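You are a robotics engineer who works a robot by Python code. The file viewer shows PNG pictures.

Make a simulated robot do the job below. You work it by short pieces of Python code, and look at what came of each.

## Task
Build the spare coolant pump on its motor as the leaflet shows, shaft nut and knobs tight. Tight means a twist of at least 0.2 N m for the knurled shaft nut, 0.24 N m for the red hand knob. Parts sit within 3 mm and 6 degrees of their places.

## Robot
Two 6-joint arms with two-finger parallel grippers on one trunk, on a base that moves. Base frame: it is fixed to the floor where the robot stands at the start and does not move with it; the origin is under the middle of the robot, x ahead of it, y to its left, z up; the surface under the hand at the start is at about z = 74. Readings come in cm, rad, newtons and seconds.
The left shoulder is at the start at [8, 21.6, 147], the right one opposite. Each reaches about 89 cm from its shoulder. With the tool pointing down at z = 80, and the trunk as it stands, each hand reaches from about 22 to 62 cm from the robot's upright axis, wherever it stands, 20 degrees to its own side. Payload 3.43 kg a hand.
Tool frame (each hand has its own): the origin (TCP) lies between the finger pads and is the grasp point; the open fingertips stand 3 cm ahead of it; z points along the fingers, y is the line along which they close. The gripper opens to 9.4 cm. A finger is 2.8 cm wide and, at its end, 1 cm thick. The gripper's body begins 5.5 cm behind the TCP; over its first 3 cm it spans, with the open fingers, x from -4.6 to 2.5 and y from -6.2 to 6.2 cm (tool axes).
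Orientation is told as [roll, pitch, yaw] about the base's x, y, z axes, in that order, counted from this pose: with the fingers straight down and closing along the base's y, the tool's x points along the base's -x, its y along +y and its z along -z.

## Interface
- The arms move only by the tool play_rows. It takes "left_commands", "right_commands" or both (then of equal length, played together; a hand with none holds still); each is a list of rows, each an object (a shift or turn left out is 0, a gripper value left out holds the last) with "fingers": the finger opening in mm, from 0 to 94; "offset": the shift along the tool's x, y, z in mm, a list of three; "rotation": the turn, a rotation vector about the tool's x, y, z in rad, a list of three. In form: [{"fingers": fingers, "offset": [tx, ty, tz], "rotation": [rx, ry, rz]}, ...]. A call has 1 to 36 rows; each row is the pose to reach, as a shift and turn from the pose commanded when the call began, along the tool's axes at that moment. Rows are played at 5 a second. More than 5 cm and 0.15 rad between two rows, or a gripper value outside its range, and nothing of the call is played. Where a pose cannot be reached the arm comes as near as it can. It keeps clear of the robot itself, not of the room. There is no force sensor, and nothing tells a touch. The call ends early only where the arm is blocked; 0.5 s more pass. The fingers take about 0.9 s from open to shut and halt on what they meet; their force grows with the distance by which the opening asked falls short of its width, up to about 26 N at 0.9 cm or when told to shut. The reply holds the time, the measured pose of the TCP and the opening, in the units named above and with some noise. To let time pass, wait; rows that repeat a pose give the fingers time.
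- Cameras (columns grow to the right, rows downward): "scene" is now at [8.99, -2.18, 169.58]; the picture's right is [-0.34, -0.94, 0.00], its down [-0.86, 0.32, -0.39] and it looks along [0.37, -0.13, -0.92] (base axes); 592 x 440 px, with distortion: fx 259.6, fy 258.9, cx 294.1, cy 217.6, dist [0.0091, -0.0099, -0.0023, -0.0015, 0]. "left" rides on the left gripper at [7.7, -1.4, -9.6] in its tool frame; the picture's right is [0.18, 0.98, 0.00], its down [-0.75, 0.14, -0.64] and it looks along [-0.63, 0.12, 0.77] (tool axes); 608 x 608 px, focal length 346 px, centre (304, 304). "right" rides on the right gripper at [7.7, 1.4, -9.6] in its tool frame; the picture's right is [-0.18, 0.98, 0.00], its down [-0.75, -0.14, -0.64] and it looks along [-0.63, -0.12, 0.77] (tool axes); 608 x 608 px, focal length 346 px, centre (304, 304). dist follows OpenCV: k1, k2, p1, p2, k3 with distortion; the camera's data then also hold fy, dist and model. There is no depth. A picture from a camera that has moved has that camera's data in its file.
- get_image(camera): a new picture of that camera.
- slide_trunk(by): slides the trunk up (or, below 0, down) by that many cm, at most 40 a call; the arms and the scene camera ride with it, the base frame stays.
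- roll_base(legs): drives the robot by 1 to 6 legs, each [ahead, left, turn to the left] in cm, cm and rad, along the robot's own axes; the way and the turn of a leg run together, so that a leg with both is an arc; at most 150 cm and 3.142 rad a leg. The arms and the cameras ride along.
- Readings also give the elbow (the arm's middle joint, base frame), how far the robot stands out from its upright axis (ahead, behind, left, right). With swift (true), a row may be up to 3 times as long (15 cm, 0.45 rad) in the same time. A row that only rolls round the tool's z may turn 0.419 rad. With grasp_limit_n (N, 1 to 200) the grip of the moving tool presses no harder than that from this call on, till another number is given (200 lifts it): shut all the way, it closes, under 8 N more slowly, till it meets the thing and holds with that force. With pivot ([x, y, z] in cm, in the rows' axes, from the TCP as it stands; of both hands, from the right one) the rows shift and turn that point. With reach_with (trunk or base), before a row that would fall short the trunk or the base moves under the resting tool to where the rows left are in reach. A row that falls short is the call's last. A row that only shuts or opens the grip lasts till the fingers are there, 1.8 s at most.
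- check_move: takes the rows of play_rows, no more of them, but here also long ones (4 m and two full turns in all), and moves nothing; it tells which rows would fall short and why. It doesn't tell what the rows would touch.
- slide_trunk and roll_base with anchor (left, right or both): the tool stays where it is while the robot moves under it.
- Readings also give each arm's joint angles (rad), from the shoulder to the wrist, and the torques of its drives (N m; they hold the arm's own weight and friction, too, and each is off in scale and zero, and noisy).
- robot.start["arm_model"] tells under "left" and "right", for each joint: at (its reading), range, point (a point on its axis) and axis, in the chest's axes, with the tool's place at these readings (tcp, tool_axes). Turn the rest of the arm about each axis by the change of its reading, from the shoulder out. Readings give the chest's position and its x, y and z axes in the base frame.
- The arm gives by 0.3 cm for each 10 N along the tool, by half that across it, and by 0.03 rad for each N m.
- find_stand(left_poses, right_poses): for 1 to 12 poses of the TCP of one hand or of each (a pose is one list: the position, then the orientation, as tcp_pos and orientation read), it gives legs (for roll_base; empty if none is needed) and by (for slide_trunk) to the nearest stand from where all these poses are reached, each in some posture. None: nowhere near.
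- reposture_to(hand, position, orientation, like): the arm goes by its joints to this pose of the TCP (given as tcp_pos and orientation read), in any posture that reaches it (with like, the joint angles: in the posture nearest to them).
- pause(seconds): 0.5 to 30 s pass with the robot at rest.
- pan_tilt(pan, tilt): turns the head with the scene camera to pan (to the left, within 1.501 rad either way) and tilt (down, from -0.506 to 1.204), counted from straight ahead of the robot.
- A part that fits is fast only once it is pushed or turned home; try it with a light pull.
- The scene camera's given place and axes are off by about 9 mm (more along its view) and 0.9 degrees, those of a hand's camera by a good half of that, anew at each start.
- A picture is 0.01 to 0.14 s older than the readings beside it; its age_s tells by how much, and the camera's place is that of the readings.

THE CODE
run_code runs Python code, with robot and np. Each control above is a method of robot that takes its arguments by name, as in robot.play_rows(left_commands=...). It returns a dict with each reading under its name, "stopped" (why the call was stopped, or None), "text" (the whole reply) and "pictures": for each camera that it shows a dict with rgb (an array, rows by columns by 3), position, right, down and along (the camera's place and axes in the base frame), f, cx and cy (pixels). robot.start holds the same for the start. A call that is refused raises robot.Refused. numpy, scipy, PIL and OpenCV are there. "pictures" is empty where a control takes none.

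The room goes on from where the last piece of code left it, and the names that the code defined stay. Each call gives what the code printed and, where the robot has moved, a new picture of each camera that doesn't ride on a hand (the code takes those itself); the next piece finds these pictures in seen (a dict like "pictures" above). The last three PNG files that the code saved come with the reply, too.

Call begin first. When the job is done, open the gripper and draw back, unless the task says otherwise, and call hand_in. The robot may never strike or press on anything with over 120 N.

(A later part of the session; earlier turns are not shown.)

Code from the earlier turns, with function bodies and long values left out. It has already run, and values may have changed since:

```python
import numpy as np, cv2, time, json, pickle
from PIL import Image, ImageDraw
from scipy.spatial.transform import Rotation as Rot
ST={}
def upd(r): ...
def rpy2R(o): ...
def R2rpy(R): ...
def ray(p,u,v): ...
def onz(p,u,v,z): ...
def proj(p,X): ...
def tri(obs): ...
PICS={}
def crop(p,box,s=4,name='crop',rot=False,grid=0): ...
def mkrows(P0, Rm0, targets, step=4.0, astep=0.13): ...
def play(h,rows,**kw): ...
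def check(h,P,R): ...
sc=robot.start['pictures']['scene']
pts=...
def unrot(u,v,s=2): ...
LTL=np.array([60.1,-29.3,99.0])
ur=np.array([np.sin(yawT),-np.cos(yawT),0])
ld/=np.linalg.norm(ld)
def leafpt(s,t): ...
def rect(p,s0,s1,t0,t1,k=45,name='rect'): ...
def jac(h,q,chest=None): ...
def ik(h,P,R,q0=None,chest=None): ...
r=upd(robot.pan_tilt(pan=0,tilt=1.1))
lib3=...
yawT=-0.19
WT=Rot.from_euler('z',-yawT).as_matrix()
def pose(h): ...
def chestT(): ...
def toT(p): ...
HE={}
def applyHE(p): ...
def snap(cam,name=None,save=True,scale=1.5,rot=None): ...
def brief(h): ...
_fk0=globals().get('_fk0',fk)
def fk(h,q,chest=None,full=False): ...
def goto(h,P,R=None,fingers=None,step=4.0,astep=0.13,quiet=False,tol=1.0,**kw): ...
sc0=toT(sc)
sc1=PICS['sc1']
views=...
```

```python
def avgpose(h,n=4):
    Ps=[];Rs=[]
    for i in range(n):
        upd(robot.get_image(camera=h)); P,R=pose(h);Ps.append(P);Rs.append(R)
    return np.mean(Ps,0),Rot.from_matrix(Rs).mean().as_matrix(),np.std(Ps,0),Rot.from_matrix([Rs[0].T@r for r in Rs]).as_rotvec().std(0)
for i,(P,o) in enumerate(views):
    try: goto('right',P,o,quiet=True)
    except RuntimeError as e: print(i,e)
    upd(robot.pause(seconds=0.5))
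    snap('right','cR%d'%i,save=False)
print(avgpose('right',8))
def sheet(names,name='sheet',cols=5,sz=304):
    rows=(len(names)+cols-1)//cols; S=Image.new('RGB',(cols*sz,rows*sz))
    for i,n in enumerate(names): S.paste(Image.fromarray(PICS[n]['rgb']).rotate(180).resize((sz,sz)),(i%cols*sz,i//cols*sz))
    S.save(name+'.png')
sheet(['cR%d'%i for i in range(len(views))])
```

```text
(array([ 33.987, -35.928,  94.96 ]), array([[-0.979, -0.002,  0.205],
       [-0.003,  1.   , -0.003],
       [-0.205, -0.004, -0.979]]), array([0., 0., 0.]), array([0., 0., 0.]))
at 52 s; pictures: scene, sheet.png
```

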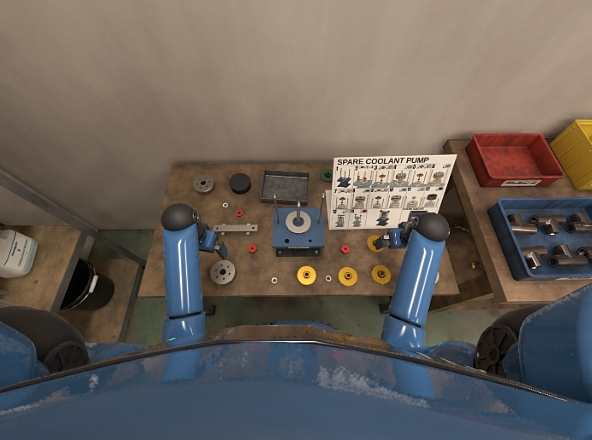

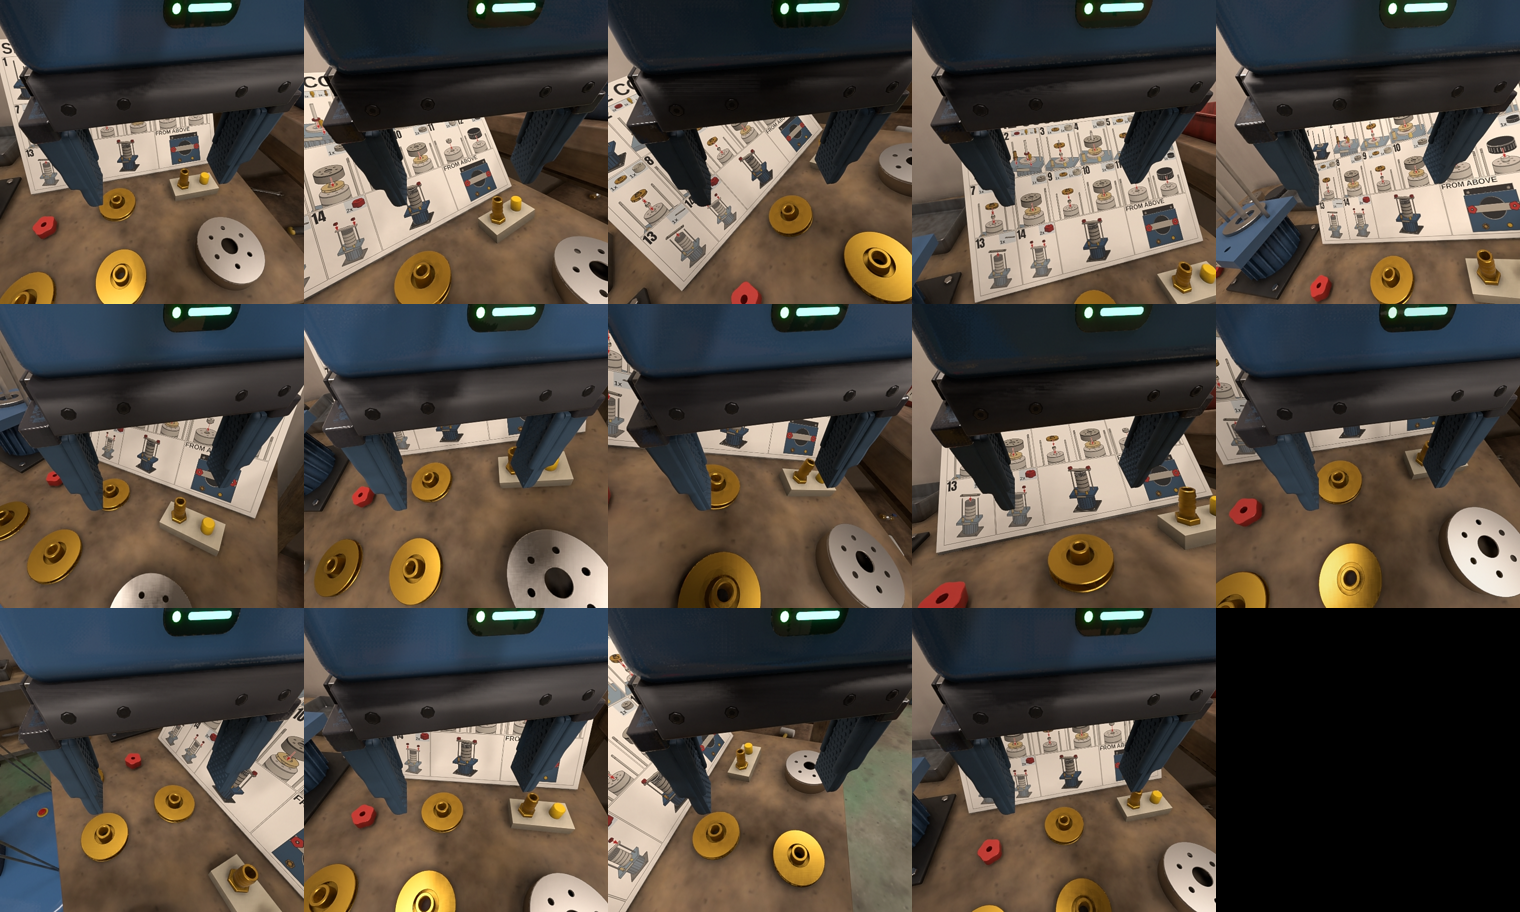

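```python
Ps=[];Rs=[];Qs=[]
for i in range(8):
    upd(robot.pause(seconds=0.5)); P,R=pose('right');Ps.append(P);Rs.append(R2rpy(R));Qs.append(ST['right_joint angles'])
print(np.std(Ps,0),np.std(Rs,0)*1000,np.std(Qs,0)*1000); print(np.array(Ps))
lib4=r'''
from scipy.optimize import least_squares
import scipy.sparse as sps
def mkmask(poly):
    m=np.ones((1216,1216),np.uint8); cv2.fillPoly(m,[np.array(poly,np.int32)],0)
    m=m[::2,::2][::-1,::-1].copy(); return cv2.erode(m,np.ones((7,7),np.uint8))
MASK={'right':mkmask([(0,0),(0,160),(75,300),(72,505),(120,575),(150,580),(280,762),(320,765),(355,830),(415,828),(415,695),(360,515),(885,452),(845,570),(825,640),(875,740),(915,735),(970,660),(1005,645),(1140,455),(1165,445),(1216,380),(1216,0)]),
'left':mkmask([(0,0),(0,200),(45,300),(28,320),(80,405),(105,412),(240,628),(275,640),(325,725),(370,728),(418,622),(355,395),(940,462),(875,610),(850,690),(855,815),(915,822),(965,755),(1010,750),(1200,545),(1216,545),(1216,0)])}
def rectify(p,O,e1,e2,W,H,k,mask=True,interp=cv2.INTER_CUBIC):
    S,T=np.meshgrid(np.arange(int(W*k))/k,np.arange(int(H*k))/k)
    X=np.array(O)+S[...,None]*np.array(e1)+T[...,None]*np.array(e2)
    uv=proj(p,X).astype(np.float32); front=((X-p['position'])@p['along'])>1
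    im=cv2.remap(p['rgb'],uv[...,0],uv[...,1],interp)
    m=MASK[p['cam']] if mask and p.get('cam') in MASK else np.ones(p['rgb'].shape[:2],np.uint8)
    return im,cv2.remap(m,uv[...,0],uv[...,1],cv2.INTER_NEAREST)*front
def tracks(names,O,e1,e2,W,H,k=14,hw=14,sr=14,thr=0.75,excl=None):
    O,e1,e2=map(np.array,(O,e1,e2)); G=[];M=[]
    for n in names:
        im,m=rectify(PICS[n],O,e1,e2,W,H,k)
        if excl is not None: m=m*(~cv2.dilate(excl(im).astype(np.uint8),np.ones((9,9),np.uint8)).astype(bool))
        g=np.log(im.astype(np.float32).mean(2)+10); g=cv2.GaussianBlur(g,(0,0),1.0)-cv2.GaussianBlur(g,(0,0),6)
        G.append(g);M.append(cv2.erode(m.astype(np.uint8),np.ones((2*hw+3,2*hw+3),np.uint8),borderValue=0))
    out=[];taken=np.ones_like(M[0])
    for i in np.argsort([-m.sum() for m in M]):
        c=cv2.goodFeaturesToTrack(G[i],150,0.03,hw*1.3,mask=M[i]*taken,blockSize=7)
        if c is None: continue
        for x,y in c[:,0].astype(int):
            if min(x,y,G[i].shape[1]-1-x,G[i].shape[0]-1-y)<hw+sr+1: continue
            t=G[i][y-hw:y+hw+1,x-hw:x+hw+1]; ob=[]
            for j in range(len(names)):
                if not M[j][y,x]: continue
                c2=cv2.matchTemplate(G[j][y-hw-sr:y+hw+sr+1,x-hw-sr:x+hw+sr+1],t,cv2.TM_CCOEFF_NORMED)
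                b,a=np.unravel_index(c2.argmax(),c2.shape)
                if c2[b,a]<thr or min(a,b)==0 or max(a,b)==2*sr: continue
                dx=(c2[b,a-1]-c2[b,a+1])/(2*(c2[b,a-1]+c2[b,a+1]-2*c2[b,a])); dy=(c2[b-1,a]-c2[b+1,a])/(2*(c2[b-1,a]+c2[b+1,a]-2*c2[b,a]))
                if j==i: dx=dy=0
                xx,yy=x+a-sr+dx,y+b-sr+dy
                if not M[j][int(yy),int(xx)]: continue
                ob.append((names[j],proj(PICS[names[j]],O+xx/k*e1+yy/k*e2)))
            if len(ob)>=3:
                out.append((O+x/k*e1+y/k*e2,ob)); cv2.circle(taken,(int(x),int(y)),hw,0,-1)
    return out
def BA(TR,names,cam,t0,Rc0,f0,sp=0.04,sr=0.0012,fitf=False):
    idx={n:i for i,n in enumerate(names)}; nv=len(names); npt=len(TR)
    vi=np.array([idx[n] for X,ob in TR for n,_ in ob]); pi=np.array([i for i,(X,ob) in enumerate(TR) for _ in ob]); uv=np.array([u for X,ob in TR for _,u in ob])
    P=np.array([PICS[n]['tcp'] for n in names]); R=np.array([PICS[n]['R'] for n in names])
    def unpack(x): return t0+x[:3],Rc0@Rot.from_rotvec(x[3:6]).as_matrix(),f0*(1+x[6]),304+x[7:9]*100,x[9:9+6*nv].reshape(nv,6),x[9+6*nv:].reshape(npt,3)
    def res(x):
        t,Rc,f,c,dv,X=unpack(x)
        Rv=R@Rot.from_rotvec(dv[:,3:]).as_matrix(); C=Rv@Rc; pos=P+dv[:,:3]+Rv@t
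        D=np.einsum('nij,ni->nj',C[vi],X[pi]-pos[vi]); e=(c+f*D[:,:2]/D[:,2:]-uv)/0.35
        n=np.linalg.norm(e,axis=1,keepdims=True)+1e-9; e=e/n*np.sqrt(4*np.log1p(n*n/4))
        return np.r_[e.ravel(),(dv/np.r_[[sp]*3,[sr]*3]).ravel(),x[6]/(0.02 if fitf else 1e-5),(x[7:9]+.005)/(0.03 if fitf else 1e-4)]
    x0=np.r_[np.zeros(7),-.005,-.005,np.zeros(6*nv),np.array([X for X,_ in TR]).ravel()]
    no=len(vi);S=sps.lil_matrix((2*no+6*nv+3,len(x0)),dtype=int)
    for j in range(no):
        S[2*j:2*j+2,:9]=1;S[2*j:2*j+2,9+6*vi[j]:15+6*vi[j]]=1;S[2*j:2*j+2,9+6*nv+3*pi[j]:12+6*nv+3*pi[j]]=1
    for j in range(6*nv): S[2*no+j,9+j]=1
    for j in range(3): S[2*no+6*nv+j,6+j]=1
    from scipy.optimize._numdiff import approx_derivative, group_columns
    from scipy.sparse.linalg import spsolve
    S=S.tocsr(); grp=group_columns(S); x=x0; lam=1e-4; r=res(x)
    for it in range(60):
        J=approx_derivative(res,x,method='2-point',abs_step=1e-6,sparsity=(S,grp)); Hh=(J.T@J).tocsc(); g=J.T@r
        for _ in range(8):
            dx=-spsolve(Hh+lam*sps.diags(Hh.diagonal()+1e-6).tocsc(),g); r2=res(x+dx)
            if r2@r2<r@r: break
            lam*=8
        else: break
        imp=r@r-r2@r2; x=x+dx;r=r2;lam=max(lam/6,1e-10)
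        if imp<0.01: break
    t,Rc,f,c,dv,X=unpack(x)
    print('it',it,'obs',no,'med err px',np.median(np.linalg.norm(r[:2*no].reshape(-1,2),axis=1))*.35,'t',t,'dR',x[3:6],'f',f,'c',c,'dv rms',np.sqrt((dv**2).mean(0))*[1,1,1,1000,1000,1000])
    return t,Rc,f,c,dv,X
def nominal(names):
    t=np.mean([PICS[n]['R'].T@(PICS[n]['nom'][0]-PICS[n]['tcp']) for n in names],0)
    Rc=Rot.from_matrix([PICS[n]['R'].T@PICS[n]['nom'][1] for n in names]).mean().as_matrix(); return t,Rc
'''
exec(lib4); open('lib4.py','w').write(lib4)
nR=['cR%d'%i for i in range(len(views))]
t0,Rc0=nominal(nR); print(t0,Rc0, np.std([PICS[n]['R'].T@(PICS[n]['nom'][0]-PICS[n]['tcp']) for n in nR],0))
LO=WT@LTL; Le1=WT@ur; Le2=WT@ld
def exT(im):
    im=im.astype(int); r,g,b=im[...,0],im[...,1],im[...,2]
    return ~((r>g)&(g>b)&(b>0.45*r)&(b<0.78*r)&(g>0.66*r)&(r>50))
TR1=tracks(nR,LO,Le1,Le2,42,30,sr=16,thr=0.8); TR2=tracks(nR,[48,-15,74],[0,-1,0],[-1,0,0],48,28,sr=16,thr=0.75,excl=exT)
print(len(TR1),len(TR2))
t,Rc,f,c,dv,X=BA(TR1+TR2,nR,'right',t0,Rc0,346.4)
print(np.percentile(X[len(TR1):,2],[10,25,50,75,90]))
```

```text
[0. 0. 0.] [0. 0. 0.] [0.    0.    0.    0.968 0.    0.    0.   ]
[[ 33.997 -35.926  94.96 ]
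 [ 33.997 -35.926  94.96 ]
 [ 33.997 -35.926  94.96 ]
 [ 33.997 -35.926  94.96 ]
 [ 33.997 -35.926  94.96 ]
 [ 33.997 -35.926  94.96 ]
 [ 33.997 -35.926  94.96 ]
 [ 33.997 -35.926  94.96 ]]
[ 7.599  1.45  -9.609] [[-0.184 -0.754 -0.631]
 [ 0.983 -0.141 -0.119]
 [ 0.001 -0.642  0.767]] [0.09  0.091 0.067]
<string>:24: RuntimeWarning: overflow encountered in scalar negative
137 163
it 59 obs 1887 med err px 0.1107119472593935 t [ 7.543  2.217 -9.873] dR [-0.008 -0.008  0.003] f 346.40005170176187 c [303.5 303.5] dv rms [0.053 0.049 0.048 0.9   0.691 0.727]
[    73.898     73.911     73.926     73.956 196199.712]
at 56 s; pictures: scene
```

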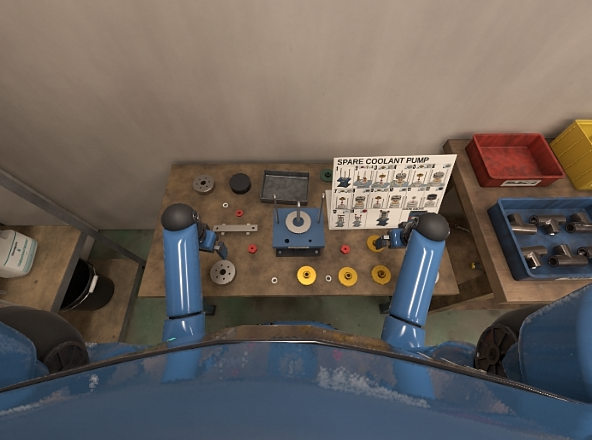

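```python
TRr=[tr for tr,x in zip(TR1+TR2,X) if np.linalg.norm(x-tr[0])<2.0]
print(len(TRr))
t,Rc,f,c,dv,X=BA(TRr,nR,'right',t0,Rc0,346.4,sp=0.3,sr=0.01)
# compare true (BA) camera poses with each source
Pt=np.array([PICS[n]['tcp'] for n in nR])+dv[:,:3]; Rt=np.array([PICS[n]['R'] for n in nR])@Rot.from_rotvec(dv[:,3:]).as_matrix()
Cpos=Pt+Rt@t; Crot=Rt@Rc
def fitsrc(Ps,Rs,lab):
    Ps=np.array(Ps);Rs=np.array(Rs)
    ti=np.mean([r.T@(c-p) for p,r,c in zip(Ps,Rs,Cpos)],0); Ri=Rot.from_matrix([r.T@c for r,c in zip(Rs,Crot)]).mean().as_matrix()
    def res(x):
        G=Rot.from_rotvec(x[6:9]).as_matrix(); cp=(Cpos-Cpos.mean(0))@G.T*(1+x[12])+Cpos.mean(0)+x[9:12]
        ep=Ps+Rs@(ti+x[:3])-cp; er=Rot.from_matrix((G@Crot)@np.transpose(Rs@Ri@Rot.from_rotvec(x[3:6]).as_matrix(),(0,2,1))).as_rotvec()
        return np.c_[ep,er*40].ravel()
    s=least_squares(res,np.zeros(13)); e=s.fun.reshape(-1,6); print(lab,'rms',np.sqrt((e**2).mean(0))*[1,1,1,25,25,25],'t',ti+s.x[:3],'scale',s.x[12])
fitsrc([PICS[n]['tcp'] for n in nR],[PICS[n]['R'] for n in nR],'tcp')
fitsrc([PICS[n]['nom'][0] for n in nR],[PICS[n]['nom'][1] for n in nR],'cam')
F=[fk('right',PICS[n]['q']) for n in nR]; fitsrc([a for a,b in F],[b for a,b in F],'fk')
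```

```text
274
it 30 obs 1746 med err px 0.10276297750295983 t [ 7.538  2.171 -9.9  ] dR [-0.007 -0.005  0.002] f 346.40003624918825 c [303.5 303.5] dv rms [0.056 0.055 0.053 1.647 1.017 0.883]
tcp rms [0.052 0.055 0.051 0.994 1.106 0.895] t [ 7.56   2.235 -9.884] scale 0.0009512786742586215
cam rms [0.07  0.048 0.04  0.694 1.143 0.811] t [ 0.795  0.155 -0.269] scale -0.0012575165477812821
fk rms [0.032 0.032 0.021 0.747 1.142 1.042] t [ 7.499  2.18  -9.9  ] scale -0.00400760643046381
at 56 s; pictures: none, as the robot has not moved
```

```python
HE['right']=(np.array([7.54,2.21,-9.88]),Rc0@Rot.from_rotvec([-0.0078,-0.007,0.0028]).as_matrix(),346.4,(303.5,303.5))
NOM={'right':(t0,Rc0)}
LOG=[]
def upd(r):
    for k,v in r.items():
        if k not in ('pictures','text'): ST[k]=v
    LOG.append(dict(ST))
    return r
viewsL=[([38,28,92],[0,-0.1,0]),([40,24,88],[0,-0.1,0.7]),([42,24,92],[0,-0.1,1.3]),([42,26,88],[-0.3,-0.3,0.4]),([42,30,86],[0,-0.6,0]),([44,30,94],[0,-0.2,0.0]),([42,30,86],[0,0.15,0]),([40,28,87],[0.35,-0.1,0]),([42,36,88],[0,-0.1,-0.7]),([44,38,90],[0,-0.1,-1.3]),([42,36,88],[-0.3,-0.2,-0.4]),([40,32,86],[-0.35,0,0]),([48,28,90],[0,0,0]),([36,24,95],[0,-0.2,0])]
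for i,(P,o) in enumerate(viewsL):
    try: goto('left',P,o,quiet=True)
    except RuntimeError as e: print(i,e)
    upd(robot.pause(seconds=0.5))
    snap('left','cL%d'%i,save=False)
nL=['cL%d'%i for i in range(len(viewsL))]
sheet(nL)
t0,Rc0=nominal(nL); NOM['left']=(t0,Rc0); print(t0,Rc0)
TR2=tracks(nL,[76,52,74],[0,-1,0],[-1,0,0],50,55,sr=18,thr=0.75,excl=exT); print(len(TR2))
t,Rc,f,c,dv,X=BA(TR2,nL,'left',t0,Rc0,346.4,sp=.05,sr=.001)
TRl=[tr for tr,x in zip(TR2,X) if np.linalg.norm(x-tr[0])<1.5]
t,Rc,f,c,dv,X=BA(TRl,nL,'left',t0,Rc0,346.4,sp=.05,sr=.001)
print(np.percentile(X[:,2],[10,25,50,75,90]))
```

```text
[ 7.618 -1.265 -9.581] [[ 0.184 -0.754 -0.631]
 [ 0.983  0.141  0.118]
 [ 0.    -0.642  0.767]]
541
it 25 obs 3996 med err px 0.14430880535589322 t [ 7.446 -1.281 -9.116] dR [-0.006  0.001 -0.003] f 346.4001189741574 c [303.5   303.499] dv rms [0.046 0.061 0.051 0.619 1.044 0.884]
it 30 obs 3952 med err px 0.14292510524926336 t [ 7.446 -1.28  -9.116] dR [-0.006  0.001 -0.003] f 346.4001200836695 c [303.5   303.499] dv rms [0.046 0.061 0.051 0.617 1.042 0.886]
[73.959 73.977 73.992 74.009 74.033]
at 83 s; pictures: scene, sheet.png
```

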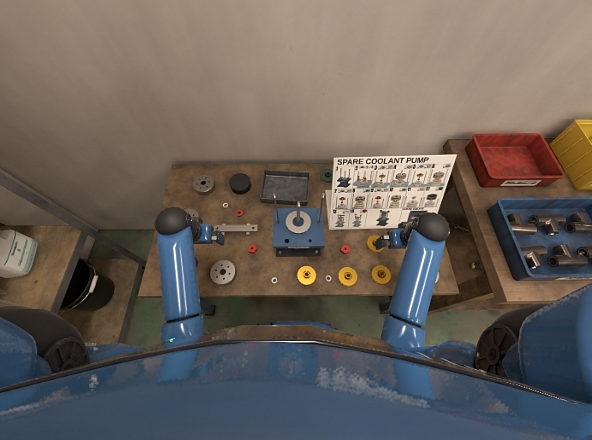

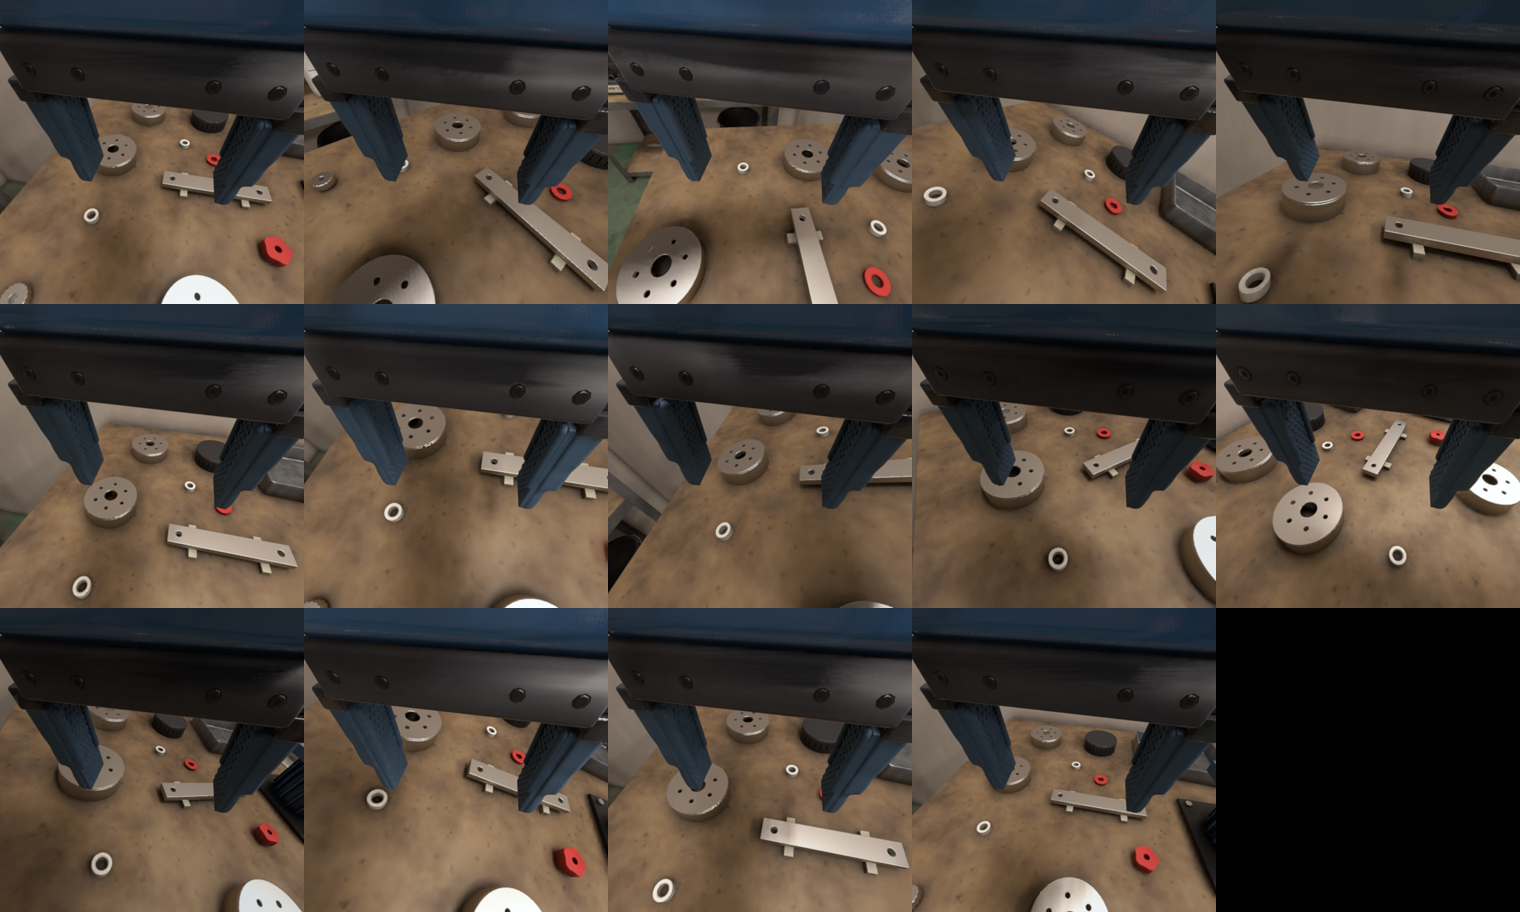

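```python
HE['left']=(t,Rc,346.4,(303.5,303.5))
for n,dd in zip(nL,dv):
    p=PICS[n]; p['tcp0'],p['R0']=p['tcp'],p['R']; p['tcp']=p['tcp']+dd[:3]; p['R']=p['R']@Rot.from_rotvec(dd[3:]).as_matrix(); applyHE(p)
def toolcam(h):
    t,Rc,f,c=HE[h]; return dict(position=t,right=Rc[:,0],down=Rc[:,1],along=Rc[:,2],f=f,cx=c[0],cy=c[1])
def unrot(u,v,s=2): return (607-((u+.5)/s-.5),607-((v+.5)/s-.5))
rr=[(274,440),(495,416),(966,366),(1137,348),(411,821),(412,703),(876,735),(828,637)]
ll=[(116,277),(311,296),(853,348),(1109,373),(366,724),(414,622),(860,811),(853,692)]
for a,b in zip(rr,ll): print(tri([(toolcam('right'),*unrot(*a)),(toolcam('left'),*unrot(*b))]))
for h,L in(('right',rr),('left',ll)):
    print(h,[onz(toolcam(h),*unrot(*a),3.0) for a in L[4:]])
# mean picture of the gripper for each camera
for h,ns in (('right',nR),('left',nL)):
    m=np.mean([PICS[n]['rgb'] for n in ns],0); m=(255*(m/255)**0.6).astype(np.uint8)
    Image.fromarray(m[170:420]).rotate(180).resize((1824,750),Image.BICUBIC).save('mean_'+h+'.png')
```

```text
(array([ 2.319,  3.998, -6.393]), [array([0. , 0.2]), array([ 0. , -0.2])])
(array([ 2.355,  2.169, -6.415]), [array([ 0., -0.]), array([-0.,  0.])])
(array([ 2.435, -2.173, -6.461]), [array([ 0. , -0.1]), array([-0. ,  0.1])])
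(array([ 2.471, -3.919, -6.48 ]), [array([ 0.1, -0.1]), array([-0.1,  0.2])])
(array([1.289, 4.847, 3.107]), [array([-0. ,  1.5]), array([ 0.5, -1.3])])
(array([-1.281,  4.754,  2.895]), [array([0. , 0.7]), array([ 0.2, -0.7])])
(array([ 1.305, -4.858,  3.029]), [array([0.1, 0.4]), array([ 0.1, -0.4])])
(array([-1.207, -4.774,  2.824]), [array([-0., -0.]), array([-0.,  0.])])
right [array([1.402, 4.826, 3.   ]), array([-1.315,  4.776,  3.   ]), array([ 1.336, -4.836,  3.   ]), array([-1.329, -4.871,  3.   ])]
left [array([1.281, 4.799, 3.   ]), array([-1.397,  4.812,  3.   ]), array([ 1.302, -4.852,  3.   ]), array([-1.335, -4.826,  3.   ])]
at 83 s; pictures: mean_right.png, mean_left.png
```

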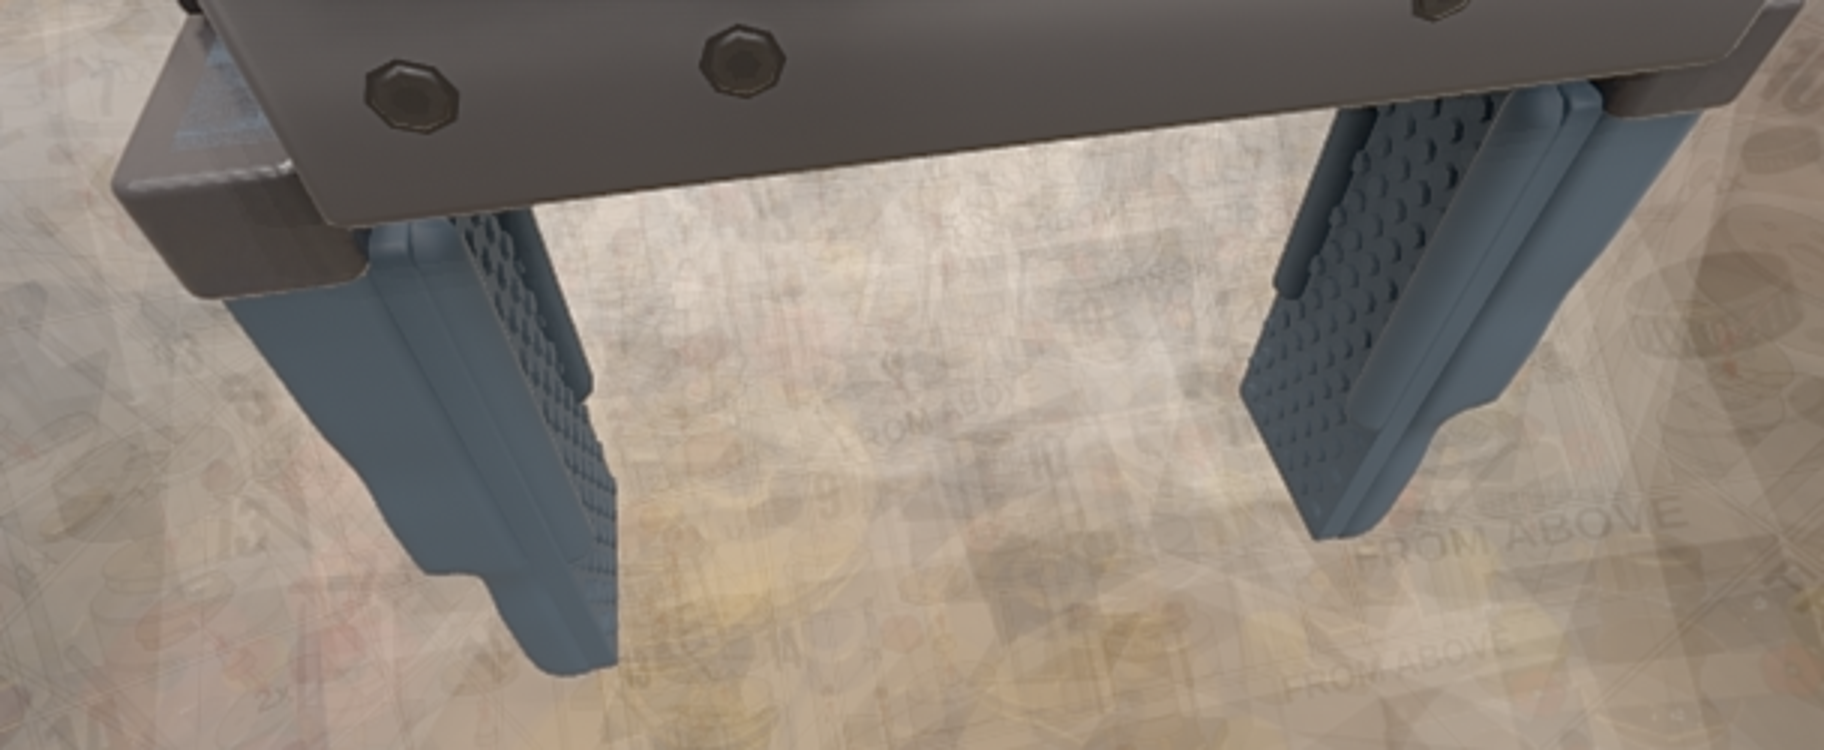

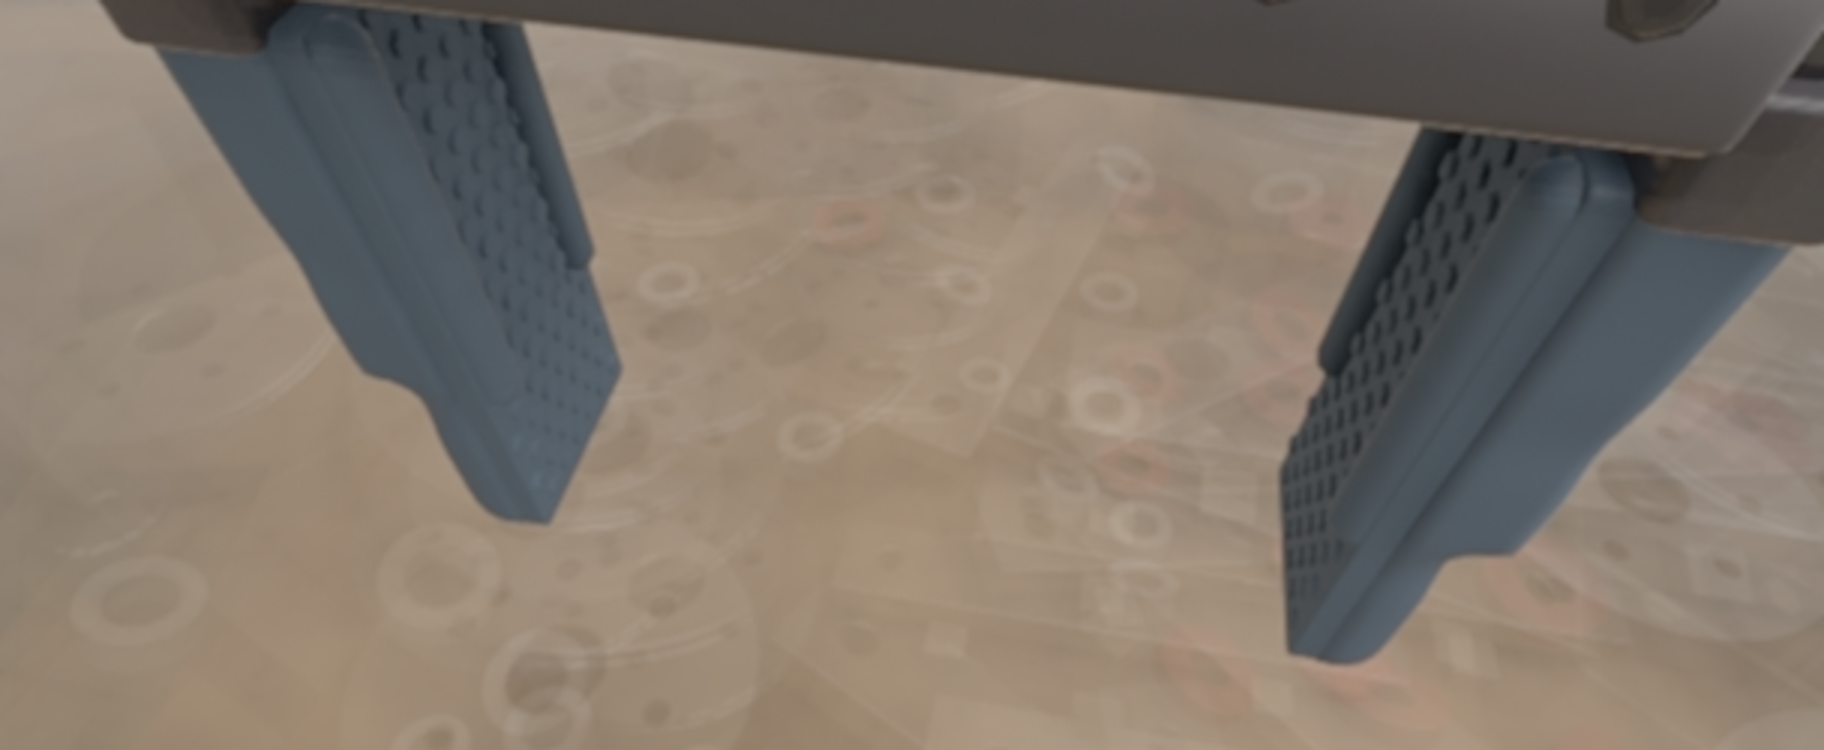

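```python
lib5=r'''
def snap(cam,name=None,save=True,scale=1.5,rot=None):
    r=upd(robot.get_image(camera=cam)); p=toT(r['pictures'][cam]); p['cam']=cam
    if cam!='scene':
        P,R=pose(cam); p['grip']=ST[cam+'_gripper_width']; p['q']=list(ST[cam+'_joint angles']); p['chest']=chestT()
        p['nom']=(p['position'].copy(),np.array([p['right'],p['down'],p['along']]).T)
        t0,Rc0=NOM[cam]; R2=p['nom'][1]@Rc0.T; Rm=Rot.from_matrix([R,R2]).mean().as_matrix()
        p['tcp_raw']=P; p['tcp']=(P+p['nom'][0]-Rm@t0)/2; p['R']=Rm
        applyHE(p)
    name=name or cam
    PICS[name]=p
    if rot is None: rot=cam!='scene'
    if save:
        im=Image.fromarray(p['rgb'])
        if rot: im=im.rotate(180)
        if scale!=1: im=im.resize((int(im.width*scale),int(im.height*scale)),Image.LANCZOS)
        im.save(name+'.png')
    return p
def wait(s=0.5): upd(robot.pause(seconds=s))
'''
exec(lib5); open('lib5.py','w').write(lib5)
NOM['right']=(np.array([7.61,1.36,-9.595]),NOM['right'][1]); NOM['left']=(np.array([7.61,-1.36,-9.595]),NOM['left'][1])
print(nominal(nR)[0], np.mean([PICS[n]['R0'].T@(PICS[n]['nom'][0]-PICS[n]['tcp0']) for n in nL],0))
NOM['right']=nominal(nR); NOM['left']=(np.mean([PICS[n]['R0'].T@(PICS[n]['nom'][0]-PICS[n]['tcp0']) for n in nL],0),NOM['left'][1])
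goto('right',[36,-22,102],[0,-0.6,0.3]); wait(); snap('right','m1',scale=2)
goto('right',[38,-8,102],[0,-0.7,0.3]); wait(); snap('right','m2',scale=2)
```

```text
[ 7.599  1.45  -9.609] [ 7.618 -1.265 -9.581]
right t 84.4 P [ 35.85 -21.7  102.17] rpy [ 0.004 -0.594  0.296] w 9.4 q [ 0.   -0.34  0.    2.26  0.18 -1.36 -0.29] 
right t 86.2 P [ 38.11  -8.15 101.93] rpy [ 0.002 -0.703  0.296] w 9.4 q [-0.51 -0.23  0.    2.13 -0.15 -1.21  0.22]
at 87 s; pictures: scene, m1.png, m2.png
```

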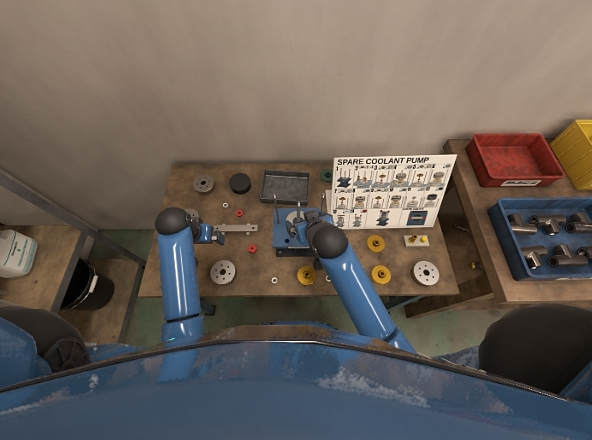

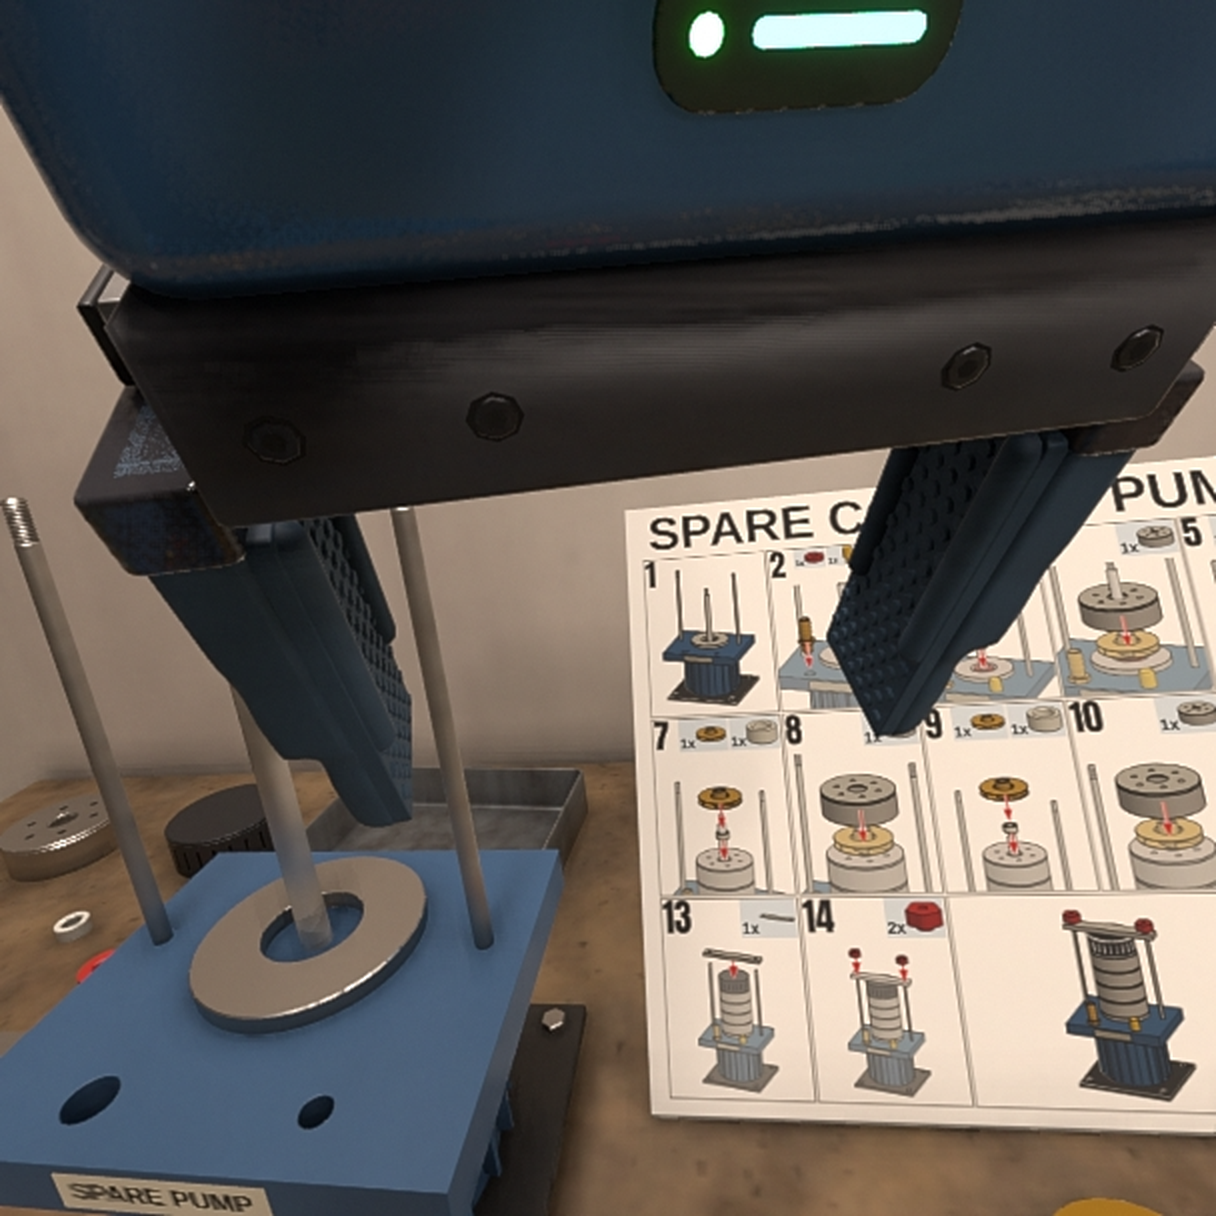

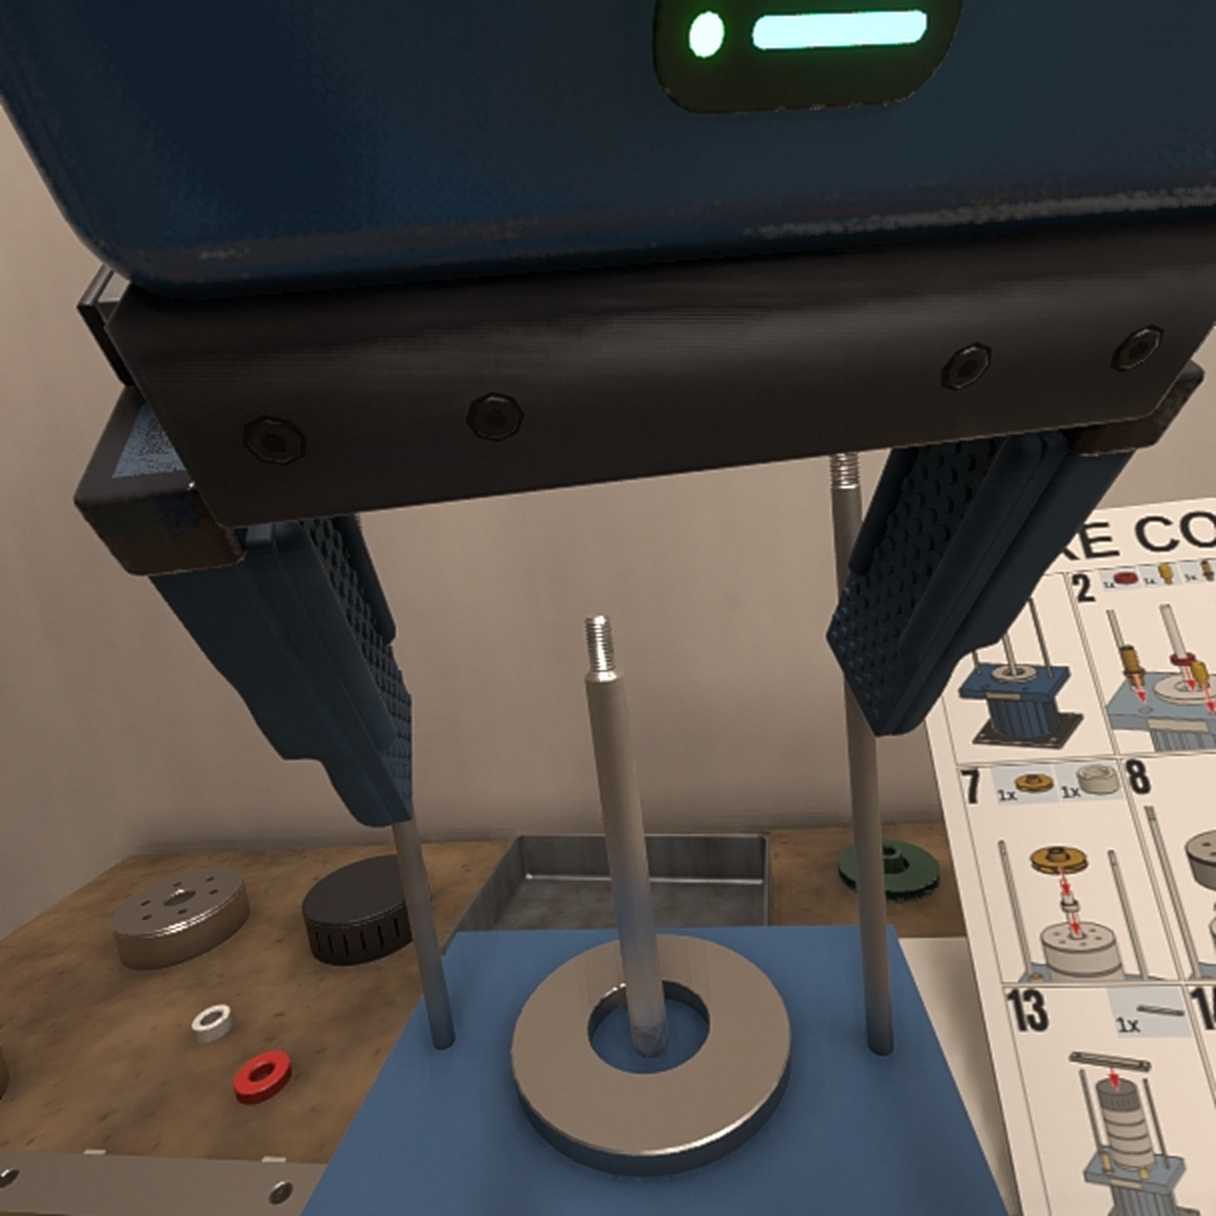

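```python
goto('right',[38,-7,105],[0,-0.55,0.1]); wait(); snap('right','m3',scale=1.5)
goto('right',[36,-7,98],[0,-0.3,0.1]); wait(); snap('right','m4',scale=1.5)
goto('right',[38,-7,112],[0,-0.45,0.1]);
goto('right',[46,-7,113],[0,-0.4,0.1]); wait(); snap('right','m5',scale=1.5)
```

```text
right t 87.6 P [ 37.95  -7.02 104.85] rpy [-0.007 -0.549  0.102] w 9.4 q [-0.6  -0.08  0.    2.15 -0.26 -1.58  0.44] 
right t 88.8 P [36.06 -7.06 97.94] rpy [ 0.003 -0.297  0.098] w 9.4 q [-0.56 -0.06  0.    1.97 -0.13 -1.64  0.44] 
right t 90.6 P [ 38.2   -7.05 112.03] rpy [ 0.   -0.45  0.1 ] w 9.4 q [-0.57  0.08  0.    2.26 -0.21 -1.92  0.35] 
right t 92.2 P [ 46.05  -6.99 112.84] rpy [ 0.003 -0.401  0.101] w 9.4 q [-0.45  0.28  0.    2.02 -0.14 -1.92  0.27]
at 93 s; pictures: scene, m3.png, m4.png, m5.png
```

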